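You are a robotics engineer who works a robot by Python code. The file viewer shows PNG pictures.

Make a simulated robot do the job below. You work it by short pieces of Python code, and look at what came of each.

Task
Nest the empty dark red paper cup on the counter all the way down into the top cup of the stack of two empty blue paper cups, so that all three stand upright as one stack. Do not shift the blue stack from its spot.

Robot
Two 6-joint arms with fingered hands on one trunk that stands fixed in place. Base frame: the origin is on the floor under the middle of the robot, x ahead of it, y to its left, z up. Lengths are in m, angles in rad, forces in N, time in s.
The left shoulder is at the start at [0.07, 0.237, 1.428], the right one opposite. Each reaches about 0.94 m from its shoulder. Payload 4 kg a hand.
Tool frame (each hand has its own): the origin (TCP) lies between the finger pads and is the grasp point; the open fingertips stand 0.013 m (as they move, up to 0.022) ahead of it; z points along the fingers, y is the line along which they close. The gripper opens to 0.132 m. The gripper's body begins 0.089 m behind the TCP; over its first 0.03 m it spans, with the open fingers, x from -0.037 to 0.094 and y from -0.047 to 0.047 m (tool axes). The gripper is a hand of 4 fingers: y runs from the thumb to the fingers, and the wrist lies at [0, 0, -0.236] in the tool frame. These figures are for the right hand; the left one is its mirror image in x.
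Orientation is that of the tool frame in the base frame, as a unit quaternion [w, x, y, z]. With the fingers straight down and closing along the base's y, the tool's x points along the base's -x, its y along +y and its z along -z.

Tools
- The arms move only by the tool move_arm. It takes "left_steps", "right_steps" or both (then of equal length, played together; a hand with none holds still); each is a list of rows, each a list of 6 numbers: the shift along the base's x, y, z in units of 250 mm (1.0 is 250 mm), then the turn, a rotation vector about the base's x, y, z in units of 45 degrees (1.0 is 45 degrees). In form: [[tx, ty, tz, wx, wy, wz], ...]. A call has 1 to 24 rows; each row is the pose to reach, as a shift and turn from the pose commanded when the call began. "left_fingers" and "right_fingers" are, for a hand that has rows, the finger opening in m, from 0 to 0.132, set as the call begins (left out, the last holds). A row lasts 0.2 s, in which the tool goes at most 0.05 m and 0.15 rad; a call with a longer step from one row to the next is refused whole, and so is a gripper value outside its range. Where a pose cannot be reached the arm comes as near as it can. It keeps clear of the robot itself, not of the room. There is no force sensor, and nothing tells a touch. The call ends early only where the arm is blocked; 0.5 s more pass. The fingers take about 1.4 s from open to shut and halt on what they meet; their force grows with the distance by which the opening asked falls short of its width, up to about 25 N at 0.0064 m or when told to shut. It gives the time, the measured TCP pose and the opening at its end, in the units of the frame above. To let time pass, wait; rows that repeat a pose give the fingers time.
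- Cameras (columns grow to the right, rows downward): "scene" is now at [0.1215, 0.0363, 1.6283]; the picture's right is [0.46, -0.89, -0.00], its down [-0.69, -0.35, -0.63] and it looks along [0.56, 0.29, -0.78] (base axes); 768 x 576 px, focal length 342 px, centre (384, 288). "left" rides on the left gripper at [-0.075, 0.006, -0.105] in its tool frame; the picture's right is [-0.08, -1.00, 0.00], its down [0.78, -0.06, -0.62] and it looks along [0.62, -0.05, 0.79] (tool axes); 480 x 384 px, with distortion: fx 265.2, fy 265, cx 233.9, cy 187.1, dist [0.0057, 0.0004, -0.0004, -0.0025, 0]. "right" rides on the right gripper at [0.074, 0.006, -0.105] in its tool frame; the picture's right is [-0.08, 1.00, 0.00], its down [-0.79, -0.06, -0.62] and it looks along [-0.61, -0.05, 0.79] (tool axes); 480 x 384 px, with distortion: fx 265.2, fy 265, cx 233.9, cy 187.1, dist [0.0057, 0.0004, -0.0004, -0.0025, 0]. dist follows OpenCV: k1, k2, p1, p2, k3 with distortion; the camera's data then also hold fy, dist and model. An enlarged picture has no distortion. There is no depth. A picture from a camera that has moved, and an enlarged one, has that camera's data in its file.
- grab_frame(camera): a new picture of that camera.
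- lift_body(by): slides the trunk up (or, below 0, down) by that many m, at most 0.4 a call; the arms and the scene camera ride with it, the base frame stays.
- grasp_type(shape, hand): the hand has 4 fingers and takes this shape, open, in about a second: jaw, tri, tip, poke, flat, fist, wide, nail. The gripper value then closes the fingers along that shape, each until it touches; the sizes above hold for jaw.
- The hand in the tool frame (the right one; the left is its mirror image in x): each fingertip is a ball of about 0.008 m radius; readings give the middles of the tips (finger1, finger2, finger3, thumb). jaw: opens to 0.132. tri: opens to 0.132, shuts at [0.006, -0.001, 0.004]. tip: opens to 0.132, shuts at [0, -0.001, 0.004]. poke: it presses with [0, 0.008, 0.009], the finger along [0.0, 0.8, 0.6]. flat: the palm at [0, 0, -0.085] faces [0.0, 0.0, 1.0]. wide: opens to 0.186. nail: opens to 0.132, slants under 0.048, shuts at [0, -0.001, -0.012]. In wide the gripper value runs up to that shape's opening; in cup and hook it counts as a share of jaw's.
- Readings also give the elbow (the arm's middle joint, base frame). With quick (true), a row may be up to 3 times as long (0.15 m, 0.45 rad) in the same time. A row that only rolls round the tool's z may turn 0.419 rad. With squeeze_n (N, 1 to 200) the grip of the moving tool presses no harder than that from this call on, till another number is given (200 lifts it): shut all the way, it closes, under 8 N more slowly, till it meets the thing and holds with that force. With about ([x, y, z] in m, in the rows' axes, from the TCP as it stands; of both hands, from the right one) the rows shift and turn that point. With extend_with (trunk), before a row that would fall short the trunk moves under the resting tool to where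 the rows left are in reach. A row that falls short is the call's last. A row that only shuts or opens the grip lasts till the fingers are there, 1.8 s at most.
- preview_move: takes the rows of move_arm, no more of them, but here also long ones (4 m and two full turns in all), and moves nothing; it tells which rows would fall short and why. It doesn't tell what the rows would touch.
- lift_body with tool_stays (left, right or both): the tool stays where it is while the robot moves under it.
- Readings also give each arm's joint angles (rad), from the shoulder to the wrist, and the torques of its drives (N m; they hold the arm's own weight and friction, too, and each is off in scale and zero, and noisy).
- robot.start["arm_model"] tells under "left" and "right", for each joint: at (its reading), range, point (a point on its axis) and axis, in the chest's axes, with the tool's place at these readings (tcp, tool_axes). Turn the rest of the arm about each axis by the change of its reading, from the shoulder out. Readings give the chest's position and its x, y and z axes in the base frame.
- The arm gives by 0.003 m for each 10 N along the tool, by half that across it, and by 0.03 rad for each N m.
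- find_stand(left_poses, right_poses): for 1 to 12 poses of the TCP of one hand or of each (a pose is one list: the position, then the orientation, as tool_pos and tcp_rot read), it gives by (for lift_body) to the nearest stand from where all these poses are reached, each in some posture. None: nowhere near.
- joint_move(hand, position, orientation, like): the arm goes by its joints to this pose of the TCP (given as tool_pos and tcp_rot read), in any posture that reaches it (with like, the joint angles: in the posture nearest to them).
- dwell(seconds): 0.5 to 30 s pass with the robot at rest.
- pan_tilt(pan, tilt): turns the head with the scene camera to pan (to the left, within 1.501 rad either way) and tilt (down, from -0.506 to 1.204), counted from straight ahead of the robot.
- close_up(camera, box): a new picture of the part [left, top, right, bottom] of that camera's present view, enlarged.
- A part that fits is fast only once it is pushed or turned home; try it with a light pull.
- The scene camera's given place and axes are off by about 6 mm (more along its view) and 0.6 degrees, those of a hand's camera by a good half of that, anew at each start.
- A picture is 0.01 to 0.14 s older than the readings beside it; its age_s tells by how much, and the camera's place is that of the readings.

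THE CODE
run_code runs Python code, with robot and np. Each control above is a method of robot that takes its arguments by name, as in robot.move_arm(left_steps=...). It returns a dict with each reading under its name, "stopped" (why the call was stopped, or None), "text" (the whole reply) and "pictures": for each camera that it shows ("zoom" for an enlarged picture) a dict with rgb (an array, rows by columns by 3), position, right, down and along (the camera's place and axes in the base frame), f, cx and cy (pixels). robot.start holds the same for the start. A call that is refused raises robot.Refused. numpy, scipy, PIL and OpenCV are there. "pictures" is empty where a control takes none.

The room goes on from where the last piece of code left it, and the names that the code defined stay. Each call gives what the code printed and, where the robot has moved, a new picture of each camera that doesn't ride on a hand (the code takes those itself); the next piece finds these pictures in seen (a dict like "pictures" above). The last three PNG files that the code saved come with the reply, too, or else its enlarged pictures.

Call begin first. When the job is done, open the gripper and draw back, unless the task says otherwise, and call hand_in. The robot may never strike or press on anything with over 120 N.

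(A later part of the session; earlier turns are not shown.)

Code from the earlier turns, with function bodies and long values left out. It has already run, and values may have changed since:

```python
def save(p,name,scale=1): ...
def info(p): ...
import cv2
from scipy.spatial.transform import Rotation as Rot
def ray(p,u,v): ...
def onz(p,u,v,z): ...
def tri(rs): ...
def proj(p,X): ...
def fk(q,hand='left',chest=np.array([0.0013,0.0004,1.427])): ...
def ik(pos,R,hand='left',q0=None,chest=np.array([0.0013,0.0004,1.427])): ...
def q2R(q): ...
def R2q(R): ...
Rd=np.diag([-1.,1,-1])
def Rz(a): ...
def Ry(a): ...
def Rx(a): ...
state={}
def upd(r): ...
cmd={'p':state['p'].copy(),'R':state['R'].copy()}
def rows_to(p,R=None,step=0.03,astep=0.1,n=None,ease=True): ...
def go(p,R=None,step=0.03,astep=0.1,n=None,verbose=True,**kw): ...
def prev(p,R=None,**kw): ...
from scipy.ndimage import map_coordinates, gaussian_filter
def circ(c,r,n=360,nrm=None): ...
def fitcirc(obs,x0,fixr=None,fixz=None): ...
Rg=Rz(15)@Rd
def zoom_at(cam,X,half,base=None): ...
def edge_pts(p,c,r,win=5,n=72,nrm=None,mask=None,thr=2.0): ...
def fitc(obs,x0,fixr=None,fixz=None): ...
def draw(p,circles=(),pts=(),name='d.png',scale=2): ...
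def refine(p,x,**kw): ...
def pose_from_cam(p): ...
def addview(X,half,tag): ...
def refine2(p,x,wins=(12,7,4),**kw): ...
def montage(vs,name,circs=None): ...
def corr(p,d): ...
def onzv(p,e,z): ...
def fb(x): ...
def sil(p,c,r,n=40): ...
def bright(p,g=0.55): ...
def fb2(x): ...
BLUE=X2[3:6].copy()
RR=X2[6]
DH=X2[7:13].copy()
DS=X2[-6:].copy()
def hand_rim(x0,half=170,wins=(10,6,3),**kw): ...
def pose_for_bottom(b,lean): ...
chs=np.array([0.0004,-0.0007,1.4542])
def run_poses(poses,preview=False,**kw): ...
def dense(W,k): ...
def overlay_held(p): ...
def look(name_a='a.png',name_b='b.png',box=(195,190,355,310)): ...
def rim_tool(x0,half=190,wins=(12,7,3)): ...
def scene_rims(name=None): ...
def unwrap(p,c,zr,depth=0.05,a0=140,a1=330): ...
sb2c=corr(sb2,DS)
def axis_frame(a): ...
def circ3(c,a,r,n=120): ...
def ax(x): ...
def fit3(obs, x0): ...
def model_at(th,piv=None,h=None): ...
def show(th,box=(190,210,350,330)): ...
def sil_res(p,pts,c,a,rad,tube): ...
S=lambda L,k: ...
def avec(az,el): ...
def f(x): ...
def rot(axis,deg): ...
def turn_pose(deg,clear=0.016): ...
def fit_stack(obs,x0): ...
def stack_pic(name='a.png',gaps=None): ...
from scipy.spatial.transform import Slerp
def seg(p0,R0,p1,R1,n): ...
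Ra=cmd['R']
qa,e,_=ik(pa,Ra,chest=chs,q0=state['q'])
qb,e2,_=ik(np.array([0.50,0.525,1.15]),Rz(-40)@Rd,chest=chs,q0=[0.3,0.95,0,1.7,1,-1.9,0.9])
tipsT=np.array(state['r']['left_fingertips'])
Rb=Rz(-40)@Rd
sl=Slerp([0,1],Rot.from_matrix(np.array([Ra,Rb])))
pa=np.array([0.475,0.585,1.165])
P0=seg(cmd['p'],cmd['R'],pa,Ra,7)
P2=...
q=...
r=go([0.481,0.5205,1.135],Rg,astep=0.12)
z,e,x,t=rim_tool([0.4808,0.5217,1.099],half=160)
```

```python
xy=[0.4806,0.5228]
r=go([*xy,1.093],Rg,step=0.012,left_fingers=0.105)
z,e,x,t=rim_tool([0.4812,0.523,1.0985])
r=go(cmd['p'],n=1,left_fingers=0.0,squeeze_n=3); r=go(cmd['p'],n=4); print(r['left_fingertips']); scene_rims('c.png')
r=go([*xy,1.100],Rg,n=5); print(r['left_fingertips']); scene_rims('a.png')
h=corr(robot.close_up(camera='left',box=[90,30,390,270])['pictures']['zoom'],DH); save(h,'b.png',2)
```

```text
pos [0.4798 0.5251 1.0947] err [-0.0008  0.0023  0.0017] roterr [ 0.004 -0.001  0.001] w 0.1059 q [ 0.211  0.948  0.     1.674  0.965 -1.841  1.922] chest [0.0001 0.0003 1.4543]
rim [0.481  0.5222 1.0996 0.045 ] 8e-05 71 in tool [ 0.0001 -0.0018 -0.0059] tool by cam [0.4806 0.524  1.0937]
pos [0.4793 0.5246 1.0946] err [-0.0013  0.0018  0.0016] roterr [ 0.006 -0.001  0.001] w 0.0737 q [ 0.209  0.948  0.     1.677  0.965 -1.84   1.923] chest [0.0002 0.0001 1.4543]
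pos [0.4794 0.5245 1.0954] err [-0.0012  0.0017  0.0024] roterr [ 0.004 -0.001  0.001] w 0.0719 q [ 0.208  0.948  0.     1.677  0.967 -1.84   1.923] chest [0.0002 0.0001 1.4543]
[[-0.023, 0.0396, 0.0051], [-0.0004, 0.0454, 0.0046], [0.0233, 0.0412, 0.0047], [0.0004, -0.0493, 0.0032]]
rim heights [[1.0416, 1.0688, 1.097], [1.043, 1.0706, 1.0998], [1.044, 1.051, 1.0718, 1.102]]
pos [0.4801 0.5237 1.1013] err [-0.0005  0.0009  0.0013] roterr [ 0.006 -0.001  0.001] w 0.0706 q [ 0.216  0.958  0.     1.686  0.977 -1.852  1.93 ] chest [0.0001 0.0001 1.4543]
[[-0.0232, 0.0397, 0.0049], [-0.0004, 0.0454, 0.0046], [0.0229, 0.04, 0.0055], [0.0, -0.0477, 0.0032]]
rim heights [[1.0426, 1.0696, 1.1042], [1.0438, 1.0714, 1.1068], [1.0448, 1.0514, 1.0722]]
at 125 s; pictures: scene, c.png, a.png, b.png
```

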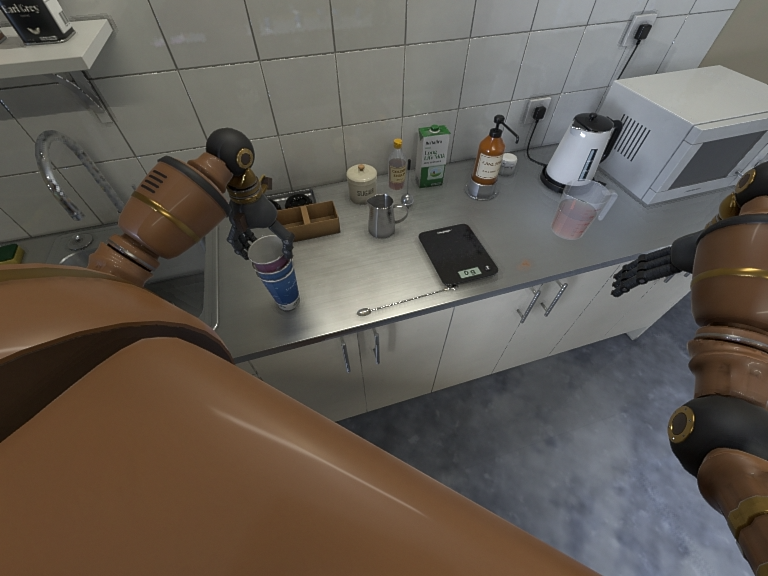

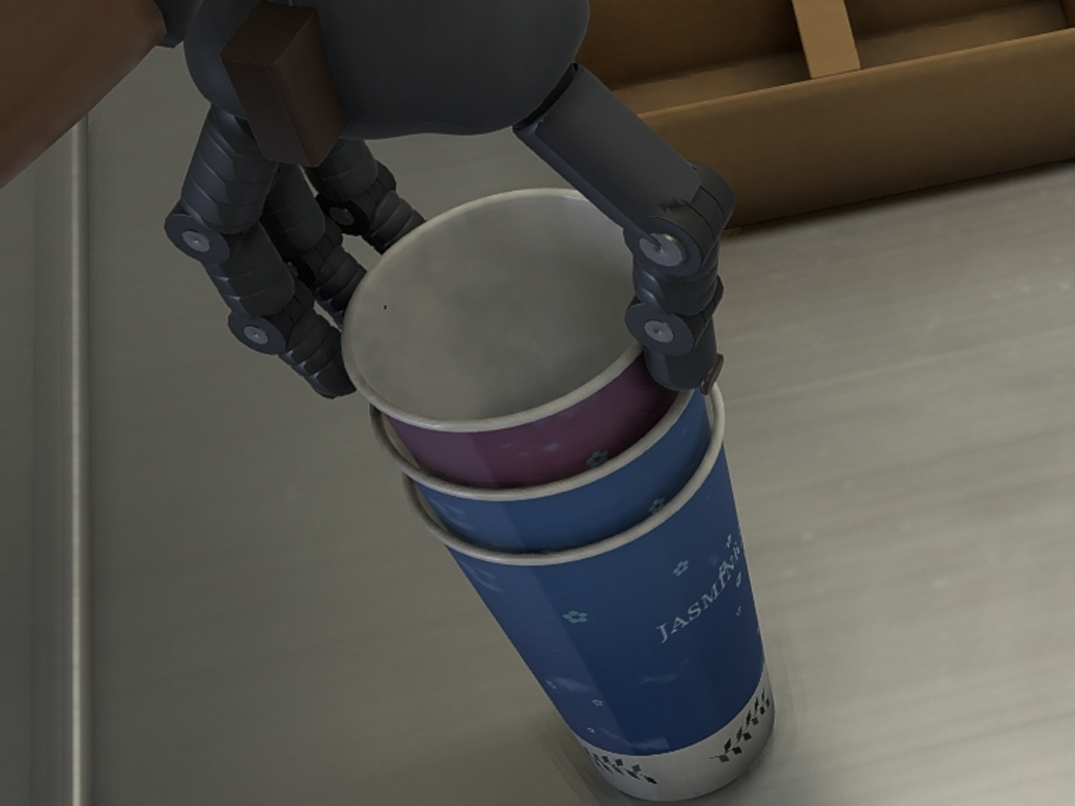

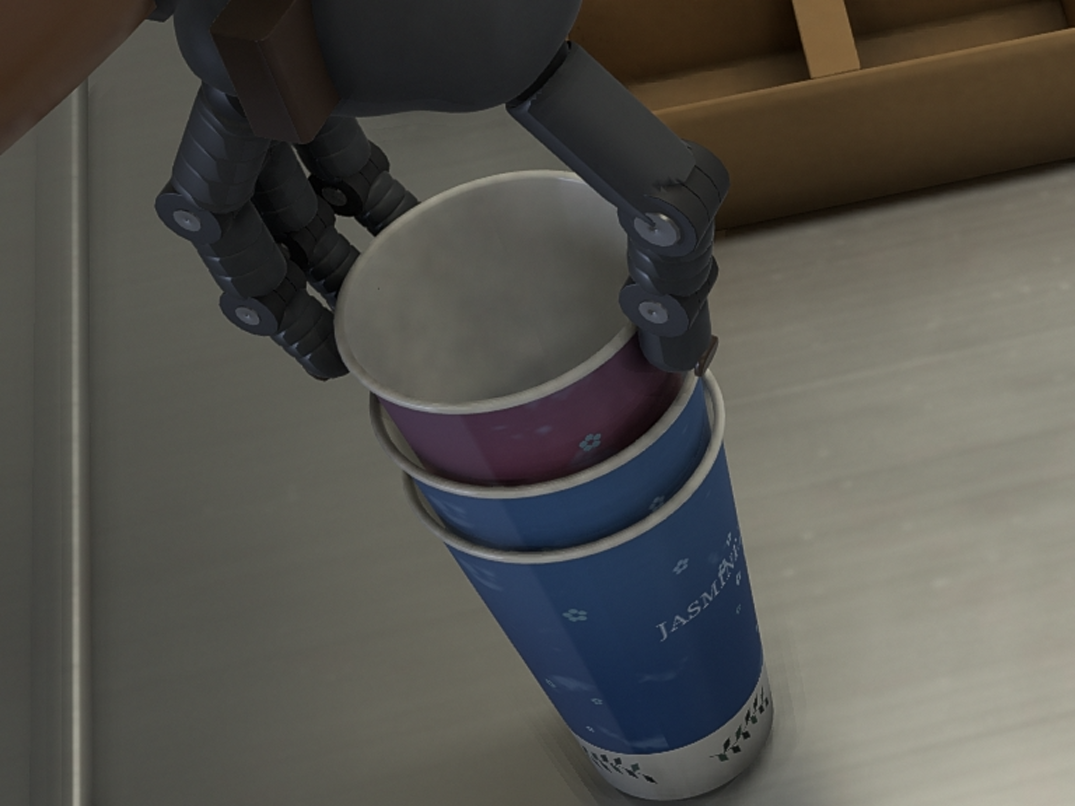

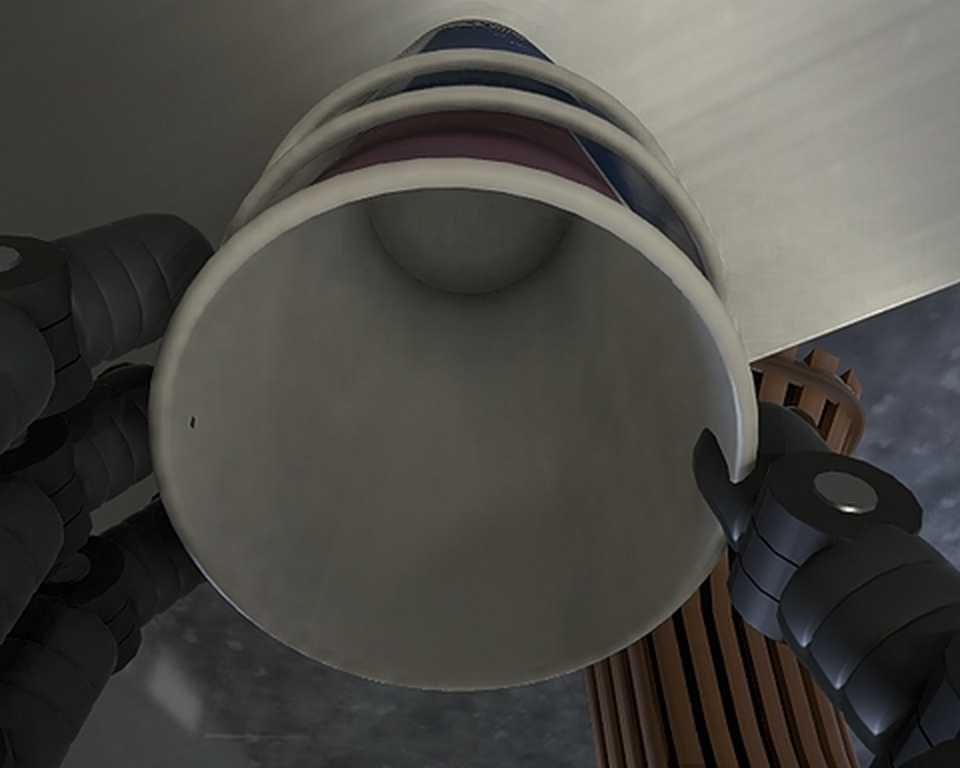

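```python
r=go([xy[0],xy[1]-0.0008,1.0935],Rg,n=4)
r=go(cmd['p'],n=2,left_fingers=0.10); r=go(cmd['p'],n=2,left_fingers=0.118)
r=go([*xy,1.14],Rg,step=0.012); scene_rims('a.png')
z,e,x,t=rim_tool([0.482,0.521,1.099],half=160)
r=go([*xy,1.145],Rz(53)@Rd,astep=0.12)
r=go(cmd['p'],n=1,left_fingers=0.0,squeeze_n=15); r=go(cmd['p'],n=2); print(r['left_fingertips'])
zj=corr(zoom_at('scene',state['p']+[0,0,0.02],56),DS); Pj=state['p'].copy(); Rj=state['R'].copy(); save(bright(zj,0.6),'b.png',1.4)
hj=corr(robot.grab_frame(camera='left')['pictures']['left'],DH); save(bright(hj,0.6),'c.png',2)
```

```text
pos [0.4809 0.5236 1.0958] err [0.0003 0.0016 0.0023] roterr [ 0.006 -0.001  0.001] w 0.0696 q [ 0.216  0.942  0.     1.677  0.96  -1.848  1.923] chest [0.0002 0.     1.4543]
pos [0.4801 0.5227 1.0947] err [-0.0005  0.0007  0.0012] roterr [ 0.006 -0.001  0.001] w 0.0998 q [ 0.213  0.944  0.     1.679  0.962 -1.847  1.925] chest [0.0002 0.0001 1.4543]
pos [0.4806 0.5228 1.0942] err [0.     0.0008 0.0007] roterr [ 0.006 -0.001  0.001] w 0.117 q [ 0.215  0.941  0.     1.677  0.96  -1.847  1.923] chest [0.0002 0.0001 1.4543]
pos [0.4784 0.5244 1.1422] err [-0.0022  0.0016  0.0022] roterr [ 0.006 -0.003  0.001] w 0.117 q [ 0.267  1.009  0.     1.719  1.044 -1.913  1.965] chest [-0.      0.0001  1.4543]
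rim heights [[1.0396, 1.067, 1.0942], [1.0394, 1.0666, 1.0816, 1.0946], [1.039, 1.0662, 1.0944]]
rim [0.4816 0.516  1.0992 0.045 ] 0.00015 71 in tool [-0.0001 -0.0081  0.0427] tool by cam [0.4794 0.5237 1.142 ]
pos [0.481  0.5243 1.1457] err [0.0004 0.0015 0.0007] roterr [0.003 0.004 0.004] w 0.117 q [ 0.284  1.     0.     1.712  1.038 -1.932  2.628] chest [0.0002 0.0001 1.4543]
pos [0.481  0.5243 1.1456] err [0.0004 0.0015 0.0006] roterr [0.003 0.004 0.004] w 0.0 q [ 0.284  1.     0.     1.712  1.038 -1.932  2.625] chest [0.0002 0.0001 1.4543]
pos [0.481  0.5243 1.1456] err [0.0004 0.0015 0.0006] roterr [0.003 0.004 0.004] w 0.0 q [ 0.284  1.     0.     1.712  1.038 -1.932  2.625] chest [0.0002 0.0001 1.4543]
[[-0.0236, -0.0034, 0.002], [0.0006, 0.0068, 0.0066], [0.0231, -0.0042, 0.0018], [-0.0002, -0.005, 0.0023]]
at 138 s; pictures: scene, a.png, b.png, c.png
```

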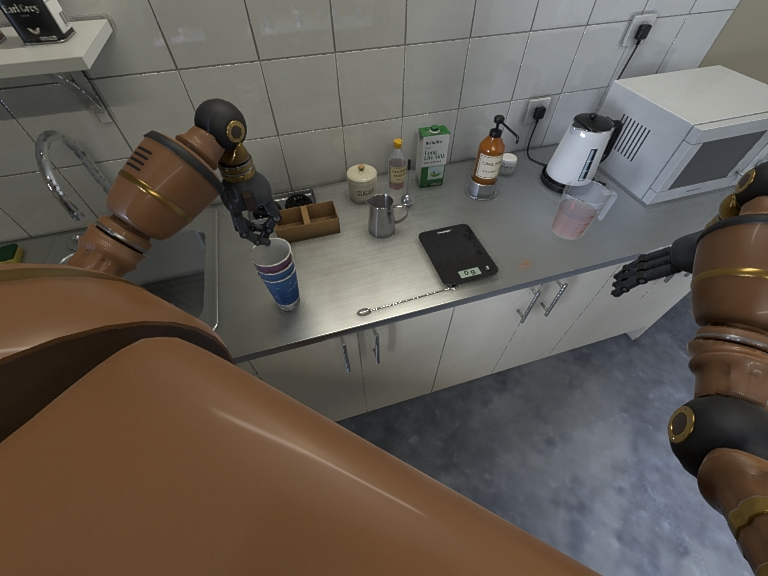

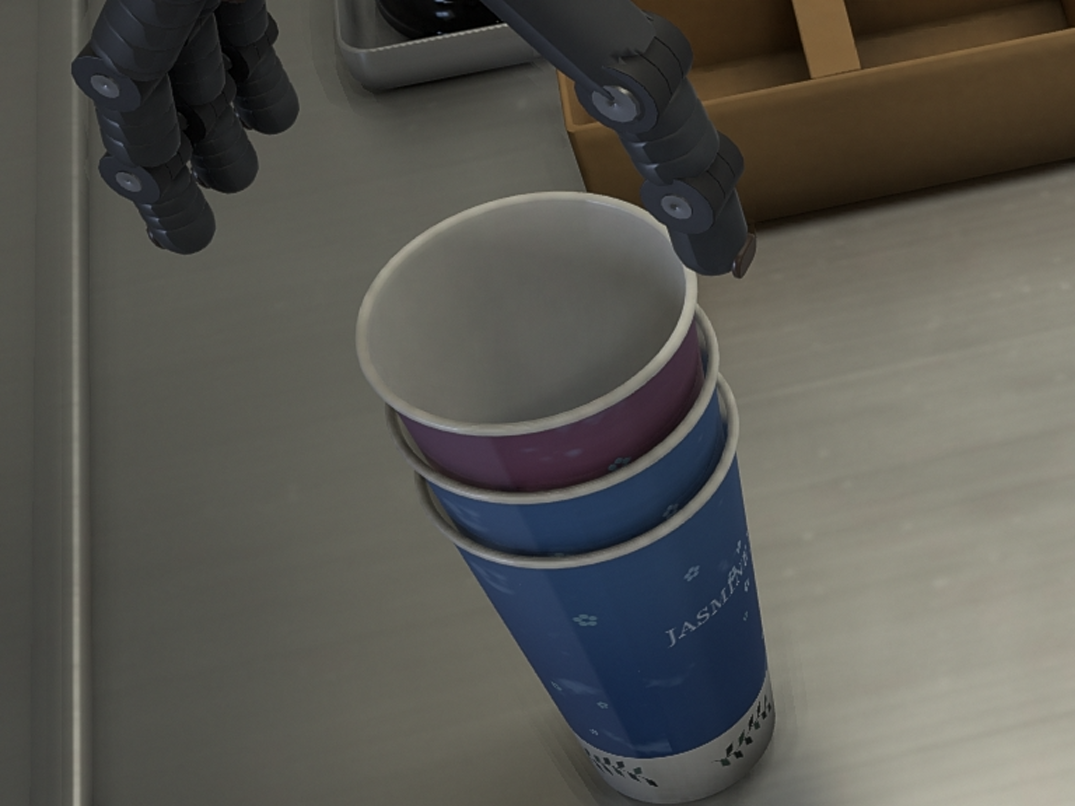

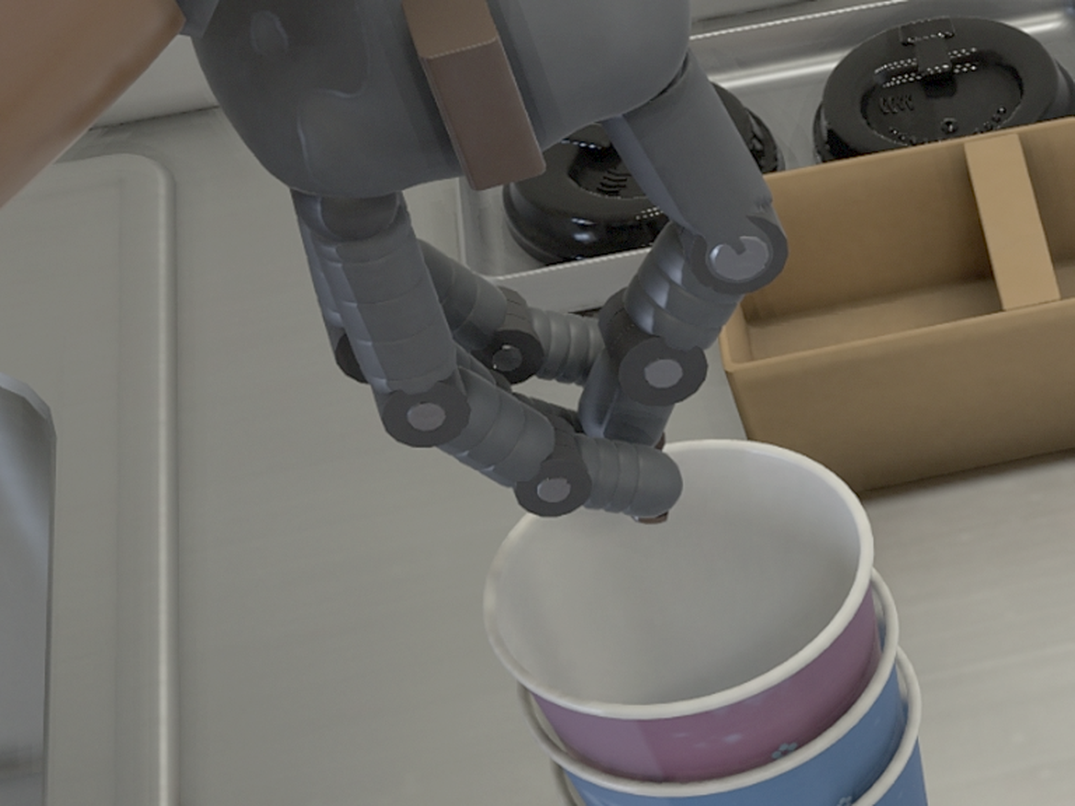

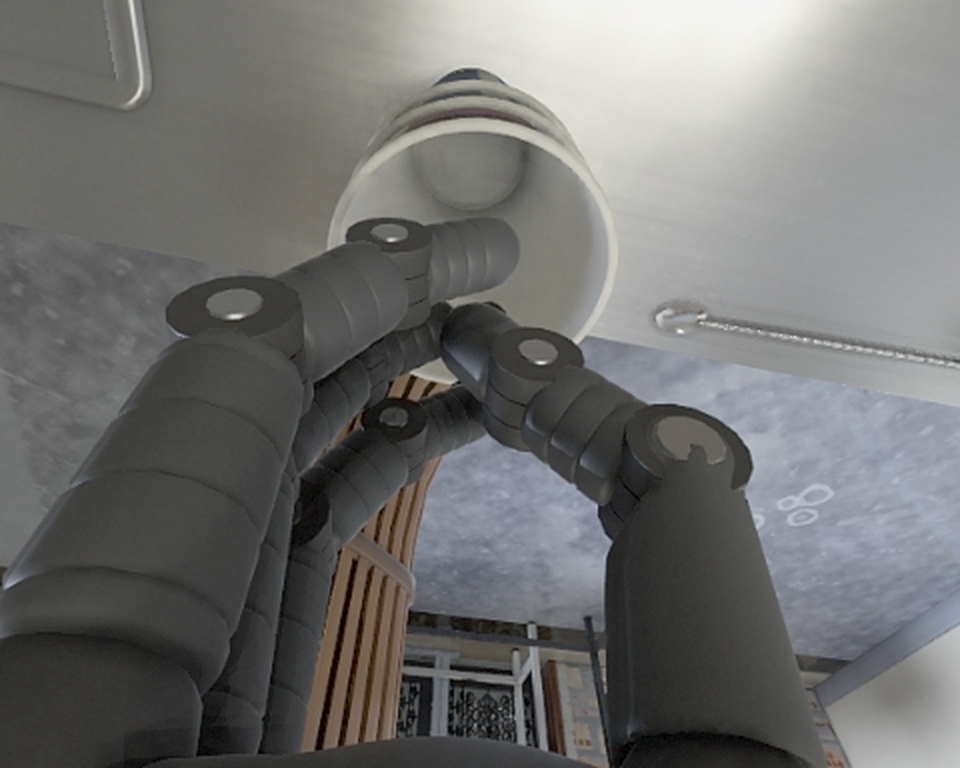

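```python
def on_toolx(p,u,v,xv,P,R):
    o,d=ray(p,u,v); o=R.T@(o-P); d=R.T@d; return (o+d*(xv-o[0])/d[0]).round(4)
print('hand cam f1 PIP,DIP',on_toolx(hj,117,152,-0.032,Pj,Rj),on_toolx(hj,195,116,-0.031,Pj,Rj))
print('hand cam th MCP,IP',on_toolx(hj,345,218.5,-0.0105,Pj,Rj),on_toolx(hj,269,175.5,-0.010,Pj,Rj))
print('scene f3',on_toolx(zj,425/1.4,416/1.4,0.032,Pj,Rj),on_toolx(zj,554/1.4,489/1.4,0.031,Pj,Rj))
print('scene th',on_toolx(zj,737/1.4,258/1.4,0.0105,Pj,Rj),on_toolx(zj,663/1.4,372/1.4,0.010,Pj,Rj))
```

```text
hand cam f1 PIP,DIP [-0.032   0.032  -0.0397] [-0.031   0.0141 -0.0093]
hand cam th MCP,IP [-0.0105 -0.0398 -0.0388] [-0.01   -0.0163 -0.0149]
scene f3 [ 0.032   0.0313 -0.0393] [ 0.031   0.013  -0.0102]
scene th [ 0.0105 -0.0389 -0.0394] [ 0.01   -0.0166 -0.015 ]
at 138 s; pictures: none, as the robot has not moved
```

```python
r=go([0.49,0.523,1.152],Rb,astep=0.14,left_fingers=0.06)
r=robot.grasp_type(shape='flat',hand='left'); upd(r); print(r['left_fingertips'],r['left_gripper_width'],state['p'])
def flatR(az):
    zt=np.array([np.cos(np.radians(az)),np.sin(np.radians(az)),0]); yt=np.array([0,0,-1.]); return np.stack([np.cross(yt,zt),yt,zt],1)
CUP=np.array([0.4816,0.516,1.1007])
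for az in (-70,-58,-45,-30,-15):
    R=flatR(az)
    for dz in (0.04,-0.015):
        p=CUP+[0,0,dz]-R@np.array([0,0.05,-0.037])
        q,e,er=ik(p,R,chest=chs,q0=[0,1,0,1,2.3,-1.4,-1.5]); pts=fk(q,chest=chs)[2]; print(az,p.round(3),q.round(2),round(e,4),pts[3].round(2),pts[5].round(2))
zj=corr(zoom_at('scene',state['p']+[0,0,0.02],64),DS); save(bright(zj,0.6),'b.png',1.4)
hj=corr(robot.grab_frame(camera='left')['pictures']['left'],DH); save(bright(hj,0.6),'c.png',2); Pj=state['p'].copy(); Rj=state['R'].copy()
```

```text
pos [0.4893 0.5255 1.1533] err [-0.0007  0.0025  0.0013] roterr [ 0.     0.    -0.002] w 0.0598 q [ 0.34   0.963  0.     1.684  1.    -1.977  0.974] chest [0.0001 0.     1.4543]
[[-0.0231, 0.0113, 0.0144], [-0.0001, 0.0297, 0.0157], [0.0228, 0.0143, 0.0151], [-0.0002, 0.0181, 0.0029]] 0.0 [0.4895 0.5256 1.1533]
-70 [0.494 0.481 1.191] [ 0.11  1.    0.    1.05  2.57 -1.66  1.4 ] 0.0 [0.12 0.54 1.27] [0.41 0.7  1.19]
-70 [0.494 0.481 1.136] [ 0.21  0.88  0.    0.86  2.42 -1.76  1.32] 0.0 [0.15 0.51 1.24] [0.41 0.7  1.14]
-58 [0.501 0.485 1.191] [-0.17  1.13  0.    1.25  2.85 -1.33  1.27] 0.0 [0.08 0.56 1.3 ] [0.38 0.69 1.19]
-58 [0.501 0.485 1.136] [-0.05  0.98  0.    1.1   2.66 -1.43  1.27] 0.0 [0.09 0.53 1.25] [0.38 0.69 1.14]
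-45 [0.508 0.49  1.191] [-0.17  1.11  0.    1.26  2.86 -1.2   1.26] 0.0191 [0.07 0.56 1.29] [0.38 0.68 1.18]
-45 [0.508 0.49  1.136] [-0.21  1.03  0.    1.24  2.86 -1.16  1.17] 0.0065 [0.06 0.54 1.27] [0.35 0.66 1.13]
-30 [0.514 0.498 1.191] [-0.16  1.09  0.    1.28  2.86 -1.04  1.26] 0.0431 [0.07 0.55 1.29] [0.38 0.67 1.18]
-30 [0.514 0.498 1.136] [-0.2   1.    0.    1.26  2.86 -1.    1.16] 0.0301 [0.06 0.54 1.26] [0.36 0.65 1.13]
-15 [0.517 0.506 1.191] [-0.19  1.1   0.    1.37  2.86 -0.77  1.29] 0.0711 [0.07 0.56 1.29] [0.38 0.64 1.18]
-15 [0.517 0.506 1.136] [-0.22  1.    0.    1.35  2.86 -0.75  1.19] 0.0564 [0.06 0.54 1.26] [0.36 0.63 1.13]
at 142 s; pictures: scene, b.png, c.png
```

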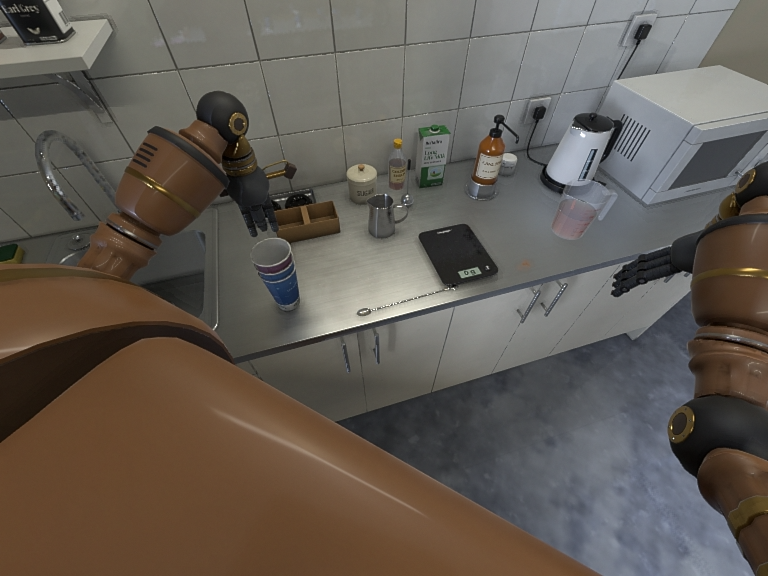

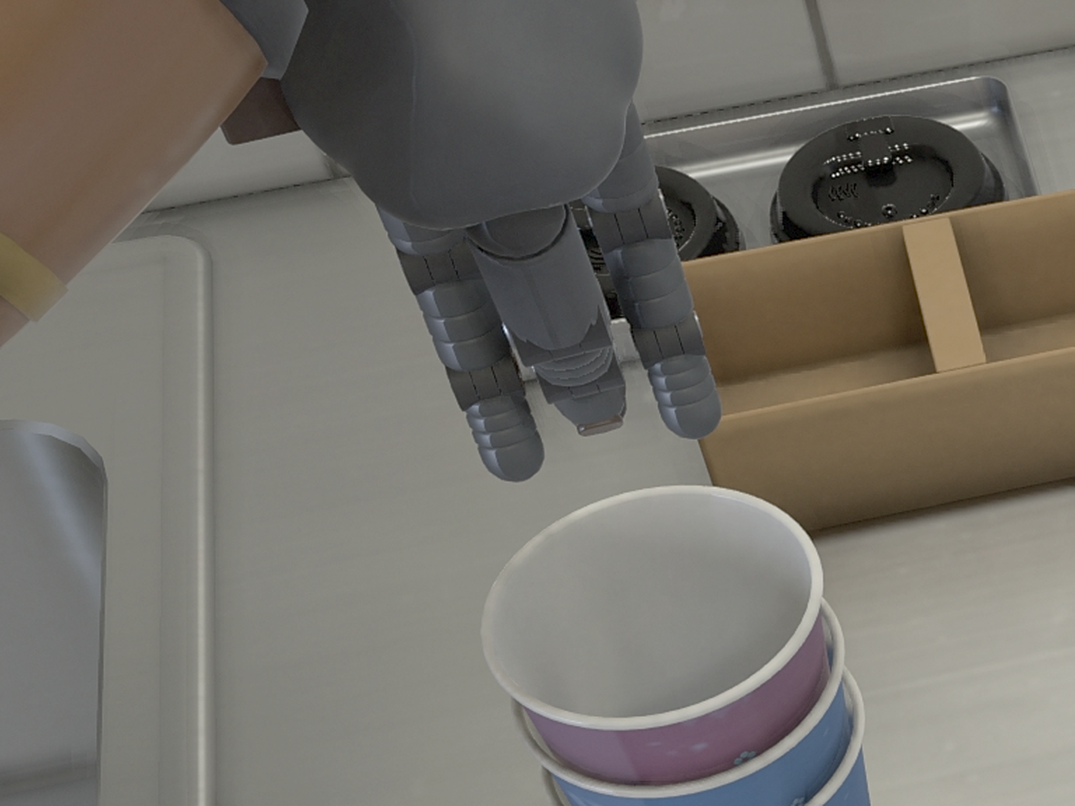

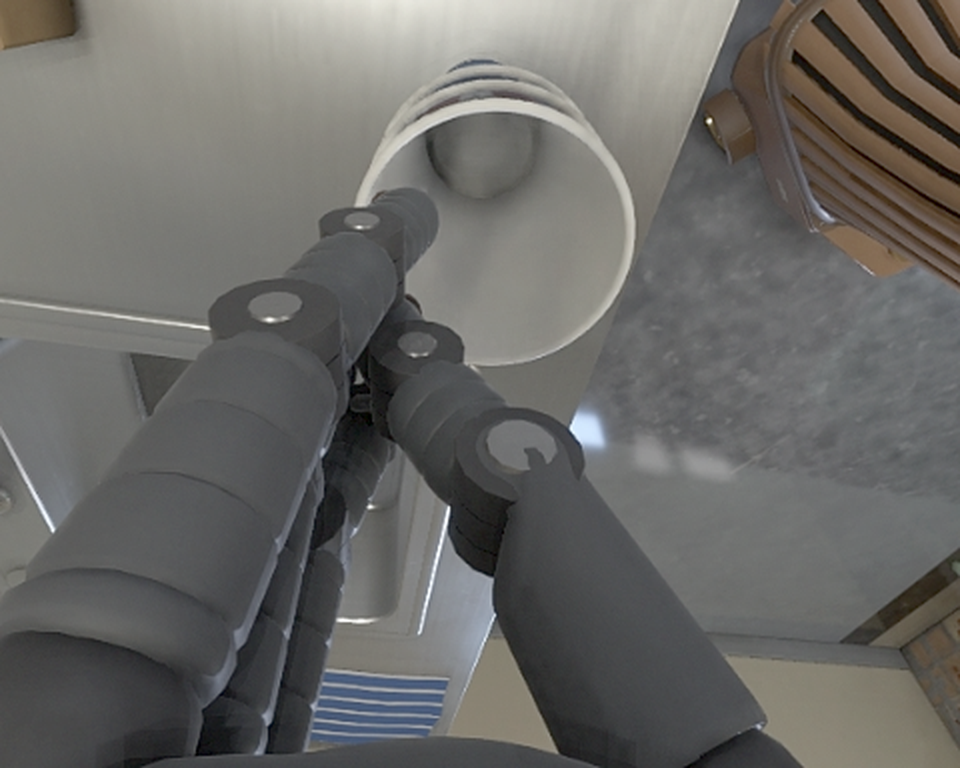

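```python
r=go(cmd['p'],n=6,left_fingers=0.132); print(r['left_fingertips'],r['left_shape'])
hj=corr(robot.grab_frame(camera='left')['pictures']['left'],DH); save(bright(hj,0.6),'c.png',2); Pj=state['p'].copy(); Rj=state['R'].copy()
```

```text
pos [0.4894 0.5256 1.1534] err [-0.0006  0.0026  0.0014] roterr [-0.001  0.003  0.004] w 0.126 q [ 0.34   0.963  0.     1.684  1.    -1.976  0.977] chest [0.0002 0.0001 1.4543]
[[-0.0229, 0.0091, 0.0141], [-0.0006, 0.0344, 0.0163], [0.0222, 0.0102, 0.0144], [0.0004, 0.0227, -0.0001]] flat
at 144 s; pictures: scene, c.png
```

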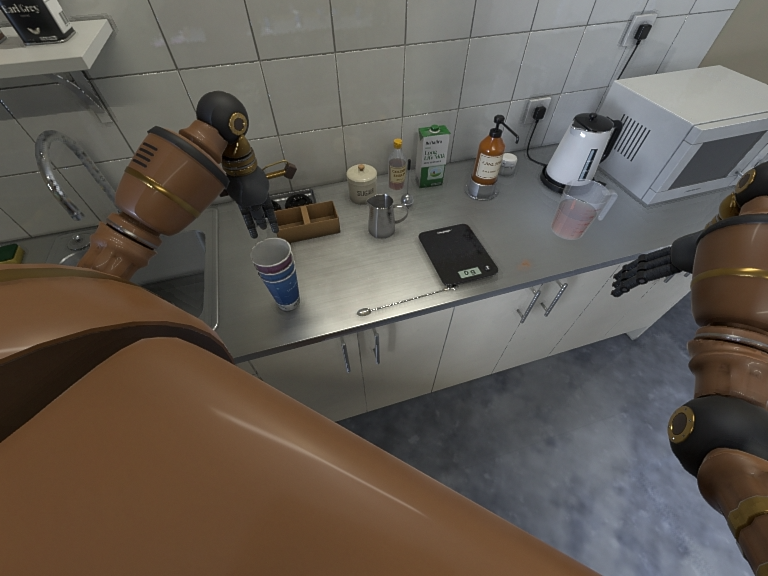

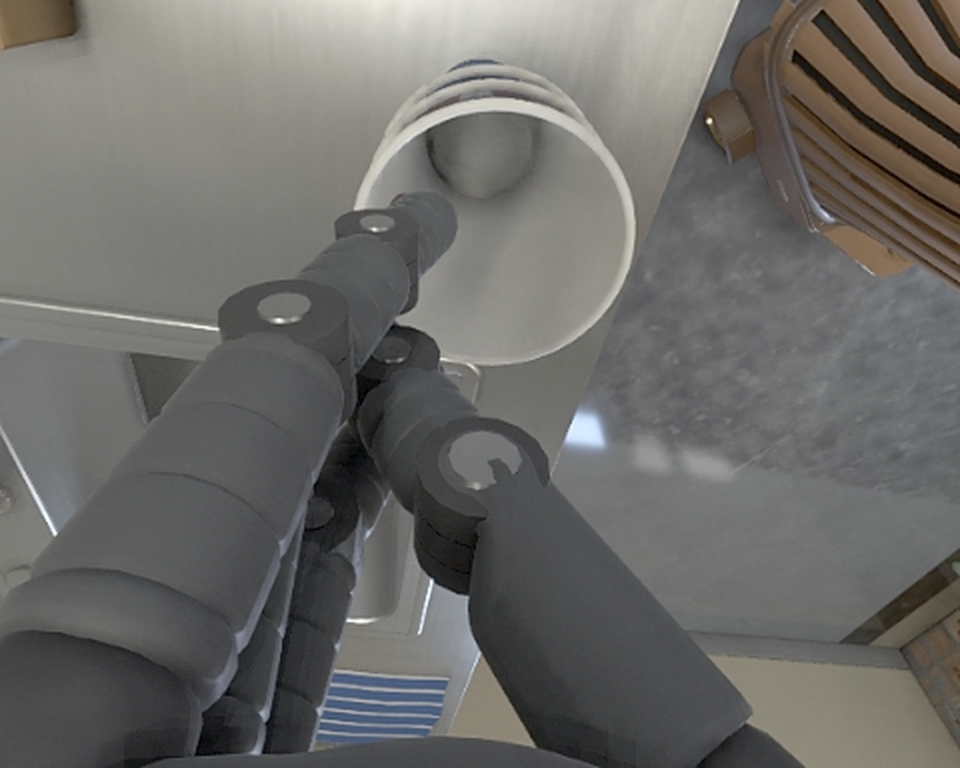

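```python
r=robot.grasp_type(shape='wide',hand='left'); upd(r)
Rw=Rz(53)@Rd
r=go([0.4816,0.5145,1.135],Rw,astep=0.14,left_fingers=0.186); print(r['left_fingertips'],r['left_shape'])
zj=corr(zoom_at('scene',state['p']+[0,0,0.035],72),DS); save(bright(zj,0.6),'b.png',1.4)
hj=corr(robot.grab_frame(camera='left')['pictures']['left'],DH); save(bright(hj,0.6),'c.png',2); Pj=state['p'].copy(); Rj=state['R'].copy()
z,e,x,t=rim_tool([0.4816,0.516,1.099],half=160)
```

```text
pos [0.4814 0.5173 1.1365] err [-0.0002  0.0028  0.0015] roterr [-0.    -0.004  0.004] w 0.1852 q [ 0.272  0.976  0.     1.723  1.016 -1.923  2.634] chest [0.0001 0.0002 1.4543]
[[-0.023, 0.1015, -0.0119], [0.0, 0.0978, -0.0073], [0.0233, 0.1012, -0.0122], [0.0001, -0.1015, -0.0162]] wide
rim [0.4812 0.5172 1.099  0.045 ] 0.00013 69 in tool [-0.0001  0.0009  0.0372] tool by cam [0.4818 0.5166 1.1362]
at 147 s; pictures: scene, b.png, c.png
```

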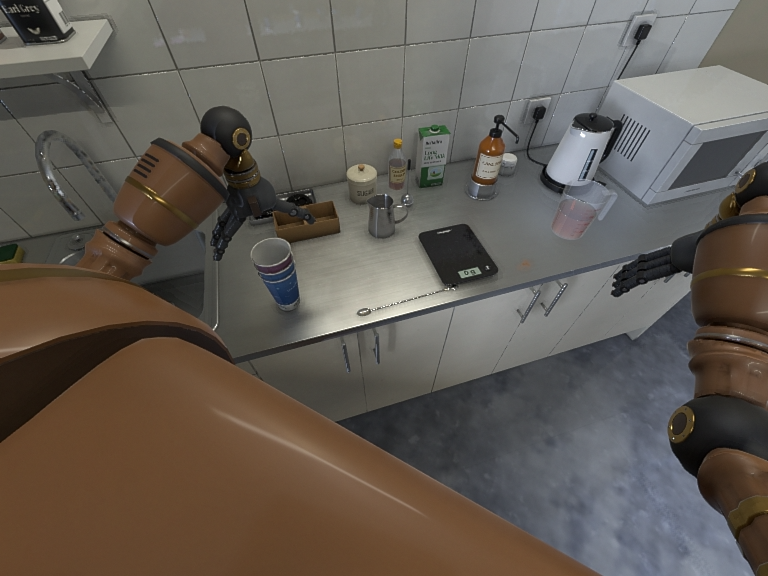

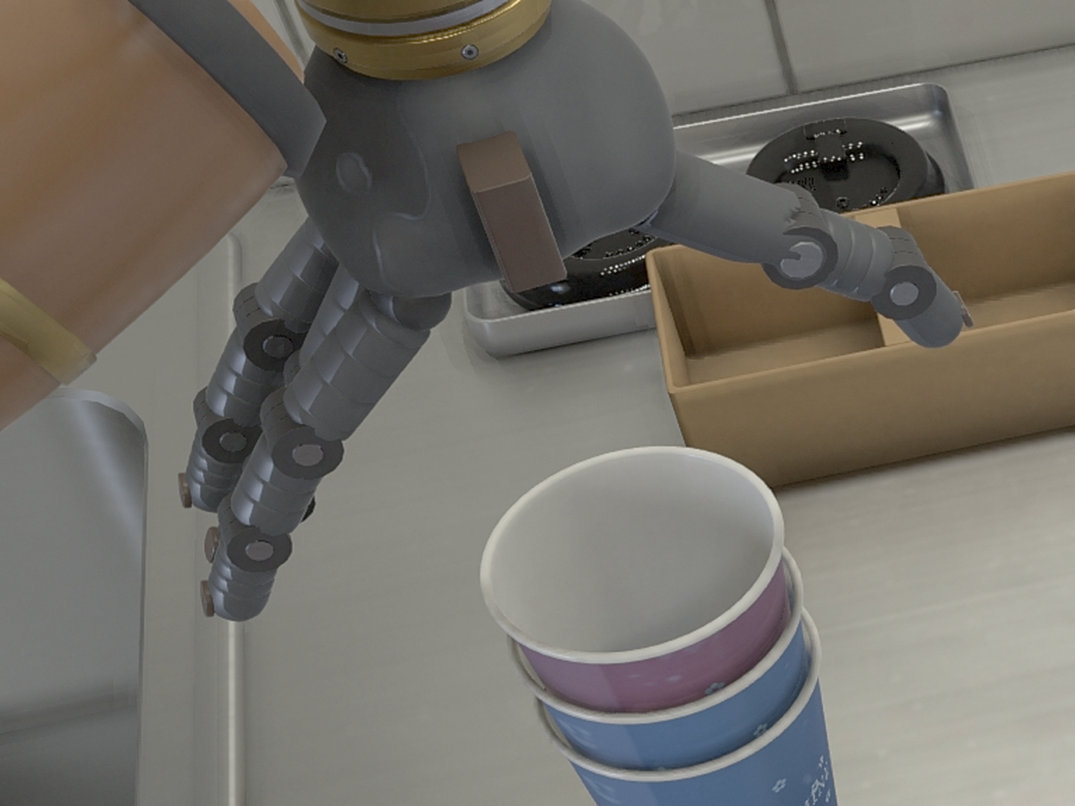

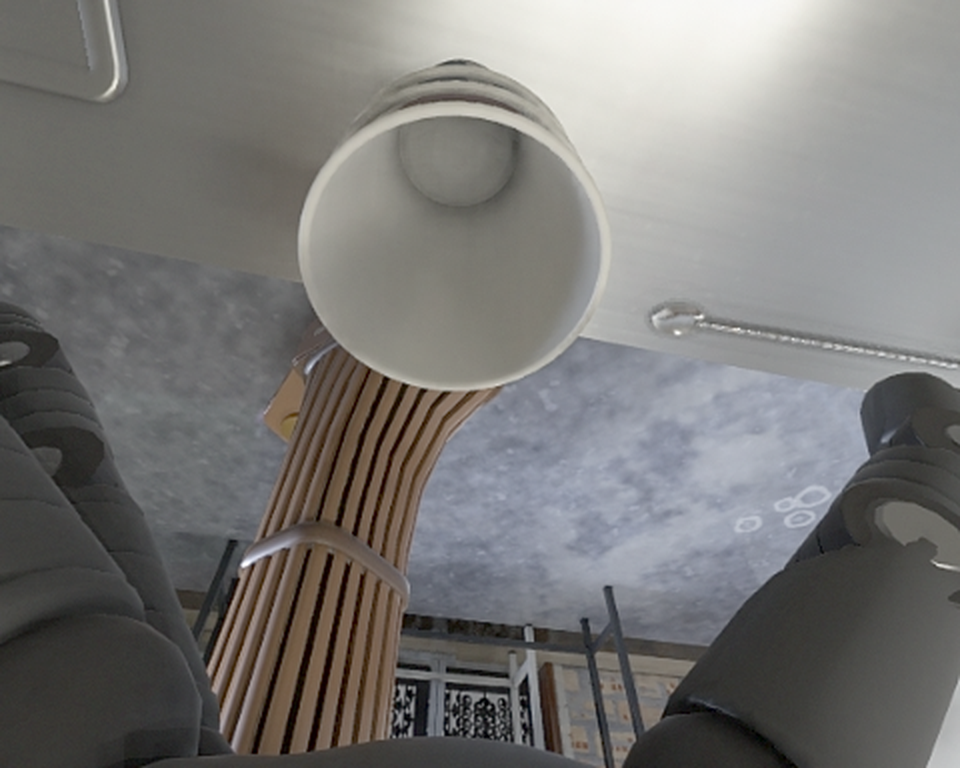

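```python
k=1.4
print('f3 PIP,DIP',on_toolx(zj,306/k,454/k,0.032,Pj,Rj),on_toolx(zj,259/k,551/k,0.031,Pj,Rj))
print('f1 PIP,DIP',on_toolx(zj,277/k,347/k,-0.014,Pj,Rj),on_toolx(zj,232/k,441/k,-0.015,Pj,Rj))
print('f3 axis pts',[on_toolx(zj,u/k,v/k,0.023,Pj,Rj) for u,v in [(408,292),(385,325),(345,380),(320,410)]])
print('f3 inner edge',[on_toolx(zj,u/k,v/k,0.023,Pj,Rj) for u,v in [(448,305),(428,340),(385,392),(350,435)]])
print('th MCP,IP',on_toolx(zj,800/k,258/k,0.0105,Pj,Rj),on_toolx(zj,904/k,292/k,0.010,Pj,Rj))
print('th upper/lower edge',[on_toolx(zj,u/k,v/k,0.0,Pj,Rj) for u,v in [(678,150),(770,182),(645,230),(700,248),(760,263)]])
print('stub',[on_toolx(zj,u/k,v/k,0.04,Pj,Rj) for u,v in [(512,292),(565,278),(470,192),(528,178)]])
```

```text
f3 PIP,DIP [ 0.032   0.0669 -0.0569] [ 0.031   0.0884 -0.0298]
f1 PIP,DIP [-0.014   0.0671 -0.0563] [-0.015   0.0885 -0.03  ]
f3 axis pts [array([ 0.023 ,  0.0286, -0.0895]), array([ 0.023 ,  0.0369, -0.0817]), array([ 0.023 ,  0.0514, -0.0688]), array([ 0.023 ,  0.0601, -0.0619])]
f3 inner edge [array([ 0.023 ,  0.0208, -0.0824]), array([ 0.023 ,  0.0287, -0.0737]), array([ 0.023 ,  0.0437, -0.0616]), array([ 0.023 ,  0.0561, -0.0515])]
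th MCP,IP [ 0.0105 -0.0694 -0.0564] [ 0.01   -0.0952 -0.0347]
th upper/lower edge [array([ 0.    , -0.0472, -0.0926]), array([ 0.    , -0.0681, -0.0752]), array([ 0.    , -0.0327, -0.0711]), array([ 0.    , -0.0451, -0.0607]), array([ 0.    , -0.0596, -0.0503])]
stub [array([ 0.04  ,  0.0047, -0.0938]), array([ 0.04  , -0.0085, -0.0935]), array([ 0.04  ,  0.0054, -0.1249]), array([ 0.04  , -0.0084, -0.1244])]
at 147 s; pictures: none, as the robot has not moved
```

```python
from scipy.signal import find_peaks
BOX=[214,226,334,316]
def snap(): return corr(robot.close_up(camera='scene',box=BOX)['pictures']['zoom'],DS)
def gray(p): return np.asarray(p['rgb']).astype(np.float32).mean(2)
def track(ref,p,X,h=28):
    u,v=np.round(proj(ref,X)[0]).astype(int); u2,v2=proj(p,X)[0]; uu,vv=proj(ref,X)[0]
    T=gray(ref)[v-h:v+h,u-h:u+h]; m=cv2.matchTemplate(gray(p),T,cv2.TM_CCOEFF_NORMED)
    _,mx,_,loc=cv2.minMaxLoc(m); d=np.array([loc[0]+h-u-(u2-uu),loc[1]+h-v-(v2-vv)])
    L=(np.array(X)-np.array(p['position']))@np.array(p['along'])
    return d*L/p['f']*1000,mx
def gaps(p,c):
    g=np.asarray(p['rgb']).astype(float); d=np.array(p['position'][:2])-c; d/=np.linalg.norm(d)
    zs=np.arange(1.03,1.108,0.0001); out=[]
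    for ang in (-20,-10,0,10,20):
        dd=Rz(ang)[:2,:2]@d; uv=proj(p,np.c_[np.tile(c+dd*0.0435,(len(zs),1)),zs])
        v=gaussian_filter(map_coordinates(g.min(2),[uv[:,1]-0.5,uv[:,0]-0.5],order=1),7)
        pk,pr=find_peaks(v,prominence=15)
        if len(pk)>=3: out.append(zs[np.sort(pk[np.argsort(-pr['prominences'])[:3]])])
    if not out: return None
    return np.median(out,0)
def Jz(q):
    p0=fk(q,chest=chs)[0]; J=[]
    for i in (0,1,3):
        qq=q.copy(); qq[i]+=1e-4; J.append((fk(qq,chest=chs)[0][2]-p0[2])/1e-4)
    return np.array(J)
def force(r):
    J=Jz(state['q']); d=np.array(r['left_joint torques'])[[0,1,3]]-tau0; w=np.array([1/0.7,1/0.7,1/0.25])**2
    return -float((J*w)@d/((J*w)@J))
print('start gaps',np.diff(gaps(sb2c,BLUE[:2])) if gaps(sb2c,BLUE[:2]) is not None else None)
xy=np.array([0.4808,0.5153])
r=go([*xy,1.06],Rw,step=0.015)
taus=[]
for zz in (1.052,1.047,1.043):
    r=go([*xy,zz],Rw,n=2); taus.append(np.array(r['left_joint torques'])[[0,1,3]])
tau0=np.mean(taus,0); print(np.array(taus),Jz(state['q']))
ref=snap(); CC=np.array([0.4814,0.5165]); g=gaps(ref,CC); print(g,np.diff(g))
dcam=np.array(ref['position'][:2])-CC; dcam/=np.linalg.norm(dcam)
Xb=np.r_[CC+Rz(-28)[:2,:2]@dcam*0.030,0.922]; Xf=np.r_[CC+Rz(-20)[:2,:2]@dcam*0.039,1.014]
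draw(ref,[Xb[None],Xf[None]],[proj(ref,Xb)[0],proj(ref,Xf)[0]],'a.png',1.4)
hj=corr(robot.grab_frame(camera='left')['pictures']['left'],DH); save(bright(hj,0.7),'b.png',2)
```

```text
start gaps None
pos [0.4801 0.5178 1.0601] err [-0.0007  0.0025  0.0001] roterr [0.    0.    0.001] w 0.1852 q [ 0.18   0.89   0.     1.653  0.904 -1.801  2.564] chest [0.0003 0.0002 1.4543]
pos [0.4793 0.5183 1.0531] err [-0.0015  0.003   0.0011] roterr [ 0.003 -0.001  0.007] w 0.1852 q [ 0.175  0.876  0.     1.644  0.887 -1.791  2.557] chest [0.0002 0.0002 1.4543]
pos [0.4806 0.516  1.0481] err [-0.0002  0.0007  0.0011] roterr [ 0.001 -0.002  0.007] w 0.1852 q [ 0.171  0.869  0.     1.639  0.878 -1.782  2.552] chest [0.0002 0.0002 1.4543]
pos [0.4815 0.5163 1.0446] err [0.0007 0.001  0.0016] roterr [-0.    -0.004  0.002] w 0.1852 q [ 0.171  0.86   0.     1.632  0.867 -1.778  2.545] chest [0.0002 0.0001 1.4543]
[[11.65 16.94  2.86]
 [11.68 16.63  2.91]
 [12.52 16.25  2.66]] [0.4106534  0.27572716 0.22284473]
[1.0445 1.0715 1.0991] [0.027  0.0276]
at 151 s; pictures: scene, a.png, b.png
```

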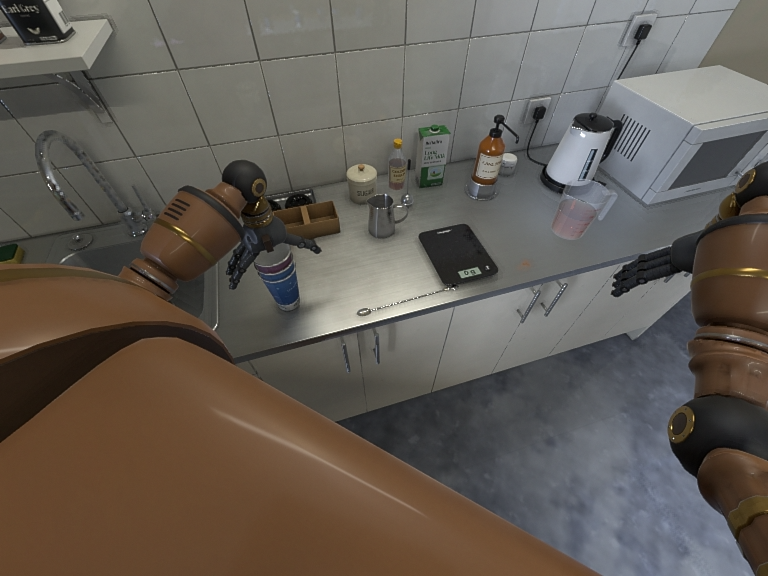

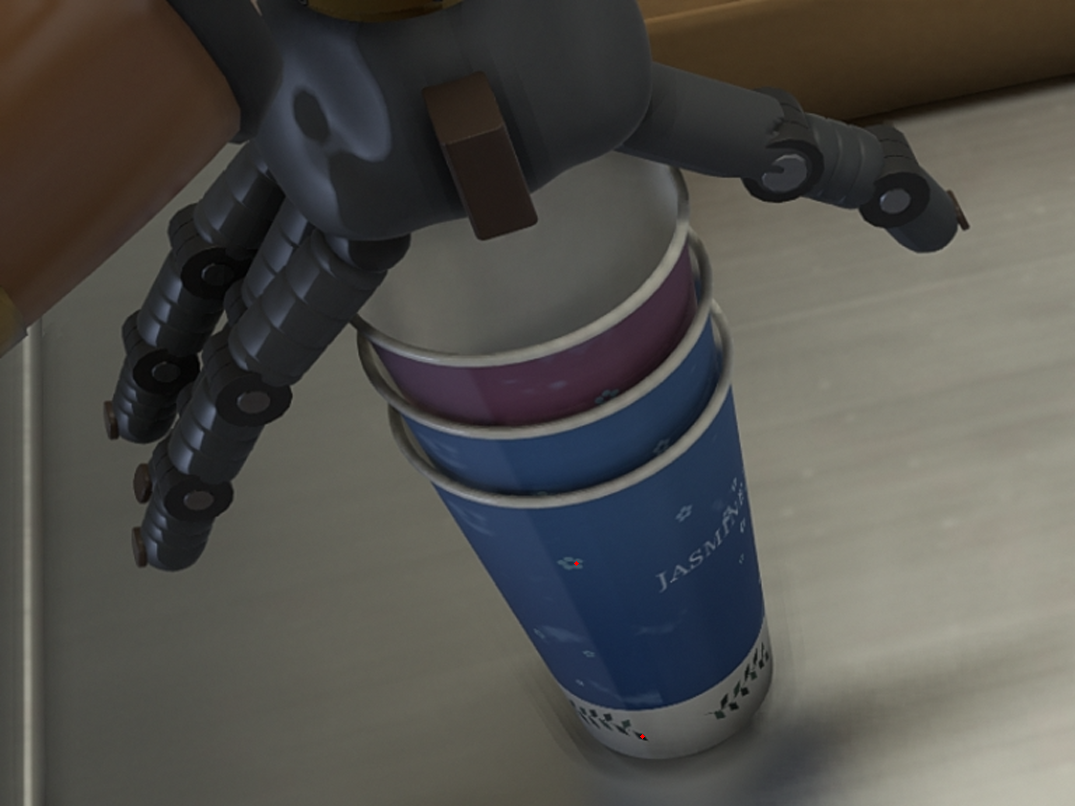

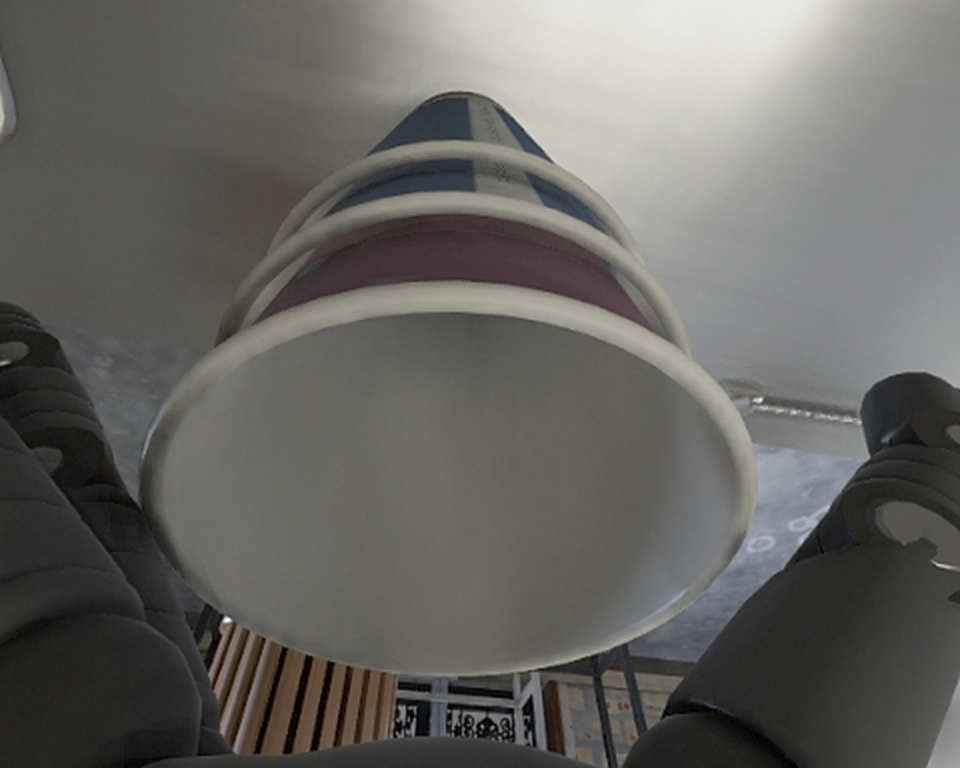

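```python
def status(r,name=None):
    p=snap(); db,mb=track(ref,p,Xb); df,mf=track(ref,p,Xf,20); g=gaps(p,CC); F=force(r)
    print(f"t {r['clock']} cmd {cmd['p'][2]:.4f} pos {state['p']} F {F:.1f} base {db.round(1)} {mb:.2f} flower {df.round(1)} {mf:.2f} rims {g} gaps {None if g is None else (np.diff(g)*1000).round(1)}")
    if name: draw(p,[],[],name,1.4)
    return F,max(np.linalg.norm(db),np.linalg.norm(df)),g,p
for zz in (1.040,1.038,1.036,1.034,1.032,1.030):
    r=go([*xy,zz],Rw,n=1,verbose=False); F,dr,g,p=status(r)
    if dr>4 or g is None:
        r=go([*xy,1.045],Rw,n=3); status(r); print('backed off'); break
    if F>8: break
draw(p,[],[],'a.png',1.4)
hj=corr(robot.grab_frame(camera='left')['pictures']['left'],DH); save(bright(hj,0.7),'b.png',2)
if cmd['p'][2]<1.044:
    r=robot.dwell(seconds=0.5); upd(r); status(r)
    r=go([*xy,1.045],Rw,n=1); status(r,'c.png')
```

```text
t 151.6 cmd 1.0400 pos [0.4806 0.5175 1.0424] F 0.6 base [-0.  -0.6] 0.99 flower [ 0.7 -0.5] 0.93 rims [1.0452 1.0722 1.0998] gaps [27.  27.6]
t 152.1 cmd 1.0380 pos [0.4798 0.518  1.0399] F 1.6 base [ 1.6 -0.9] 0.99 flower [ 1.8 -0.8] 0.98 rims [1.0449 1.0716 1.0992] gaps [26.7 27.6]
t 152.8 cmd 1.0360 pos [0.4803 0.5177 1.0379] F 2.9 base [2.  0.8] 0.98 flower [2.2 0.8] 0.98 rims [1.0426 1.069  1.0966] gaps [26.4 27.6]
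t 154.4 cmd 1.0340 pos [0.4809 0.5168 1.036 ] F 2.0 base [-31.1 -66.8] 0.63 flower [ 6.7 12.1] 0.98 rims [1.0513 1.067  1.0803] gaps [15.7 13.3]
pos [0.4798 0.5169 1.046 ] err [-0.001   0.0016  0.001 ] roterr [ 0.001 -0.002  0.004] w 0.1853 q [ 0.171  0.866  0.     1.635  0.874 -1.78   2.548] chest [0.0001 0.0001 1.4543]
t 156.1 cmd 1.0450 pos [0.4798 0.5169 1.046 ] F 0.5 base [-30.  -63.9] 0.63 flower [ 7.7 15.1] 0.94 rims [1.0473 1.063  1.0766] gaps [15.7 13.6]
backed off
at 156 s; pictures: scene, a.png, b.png
```

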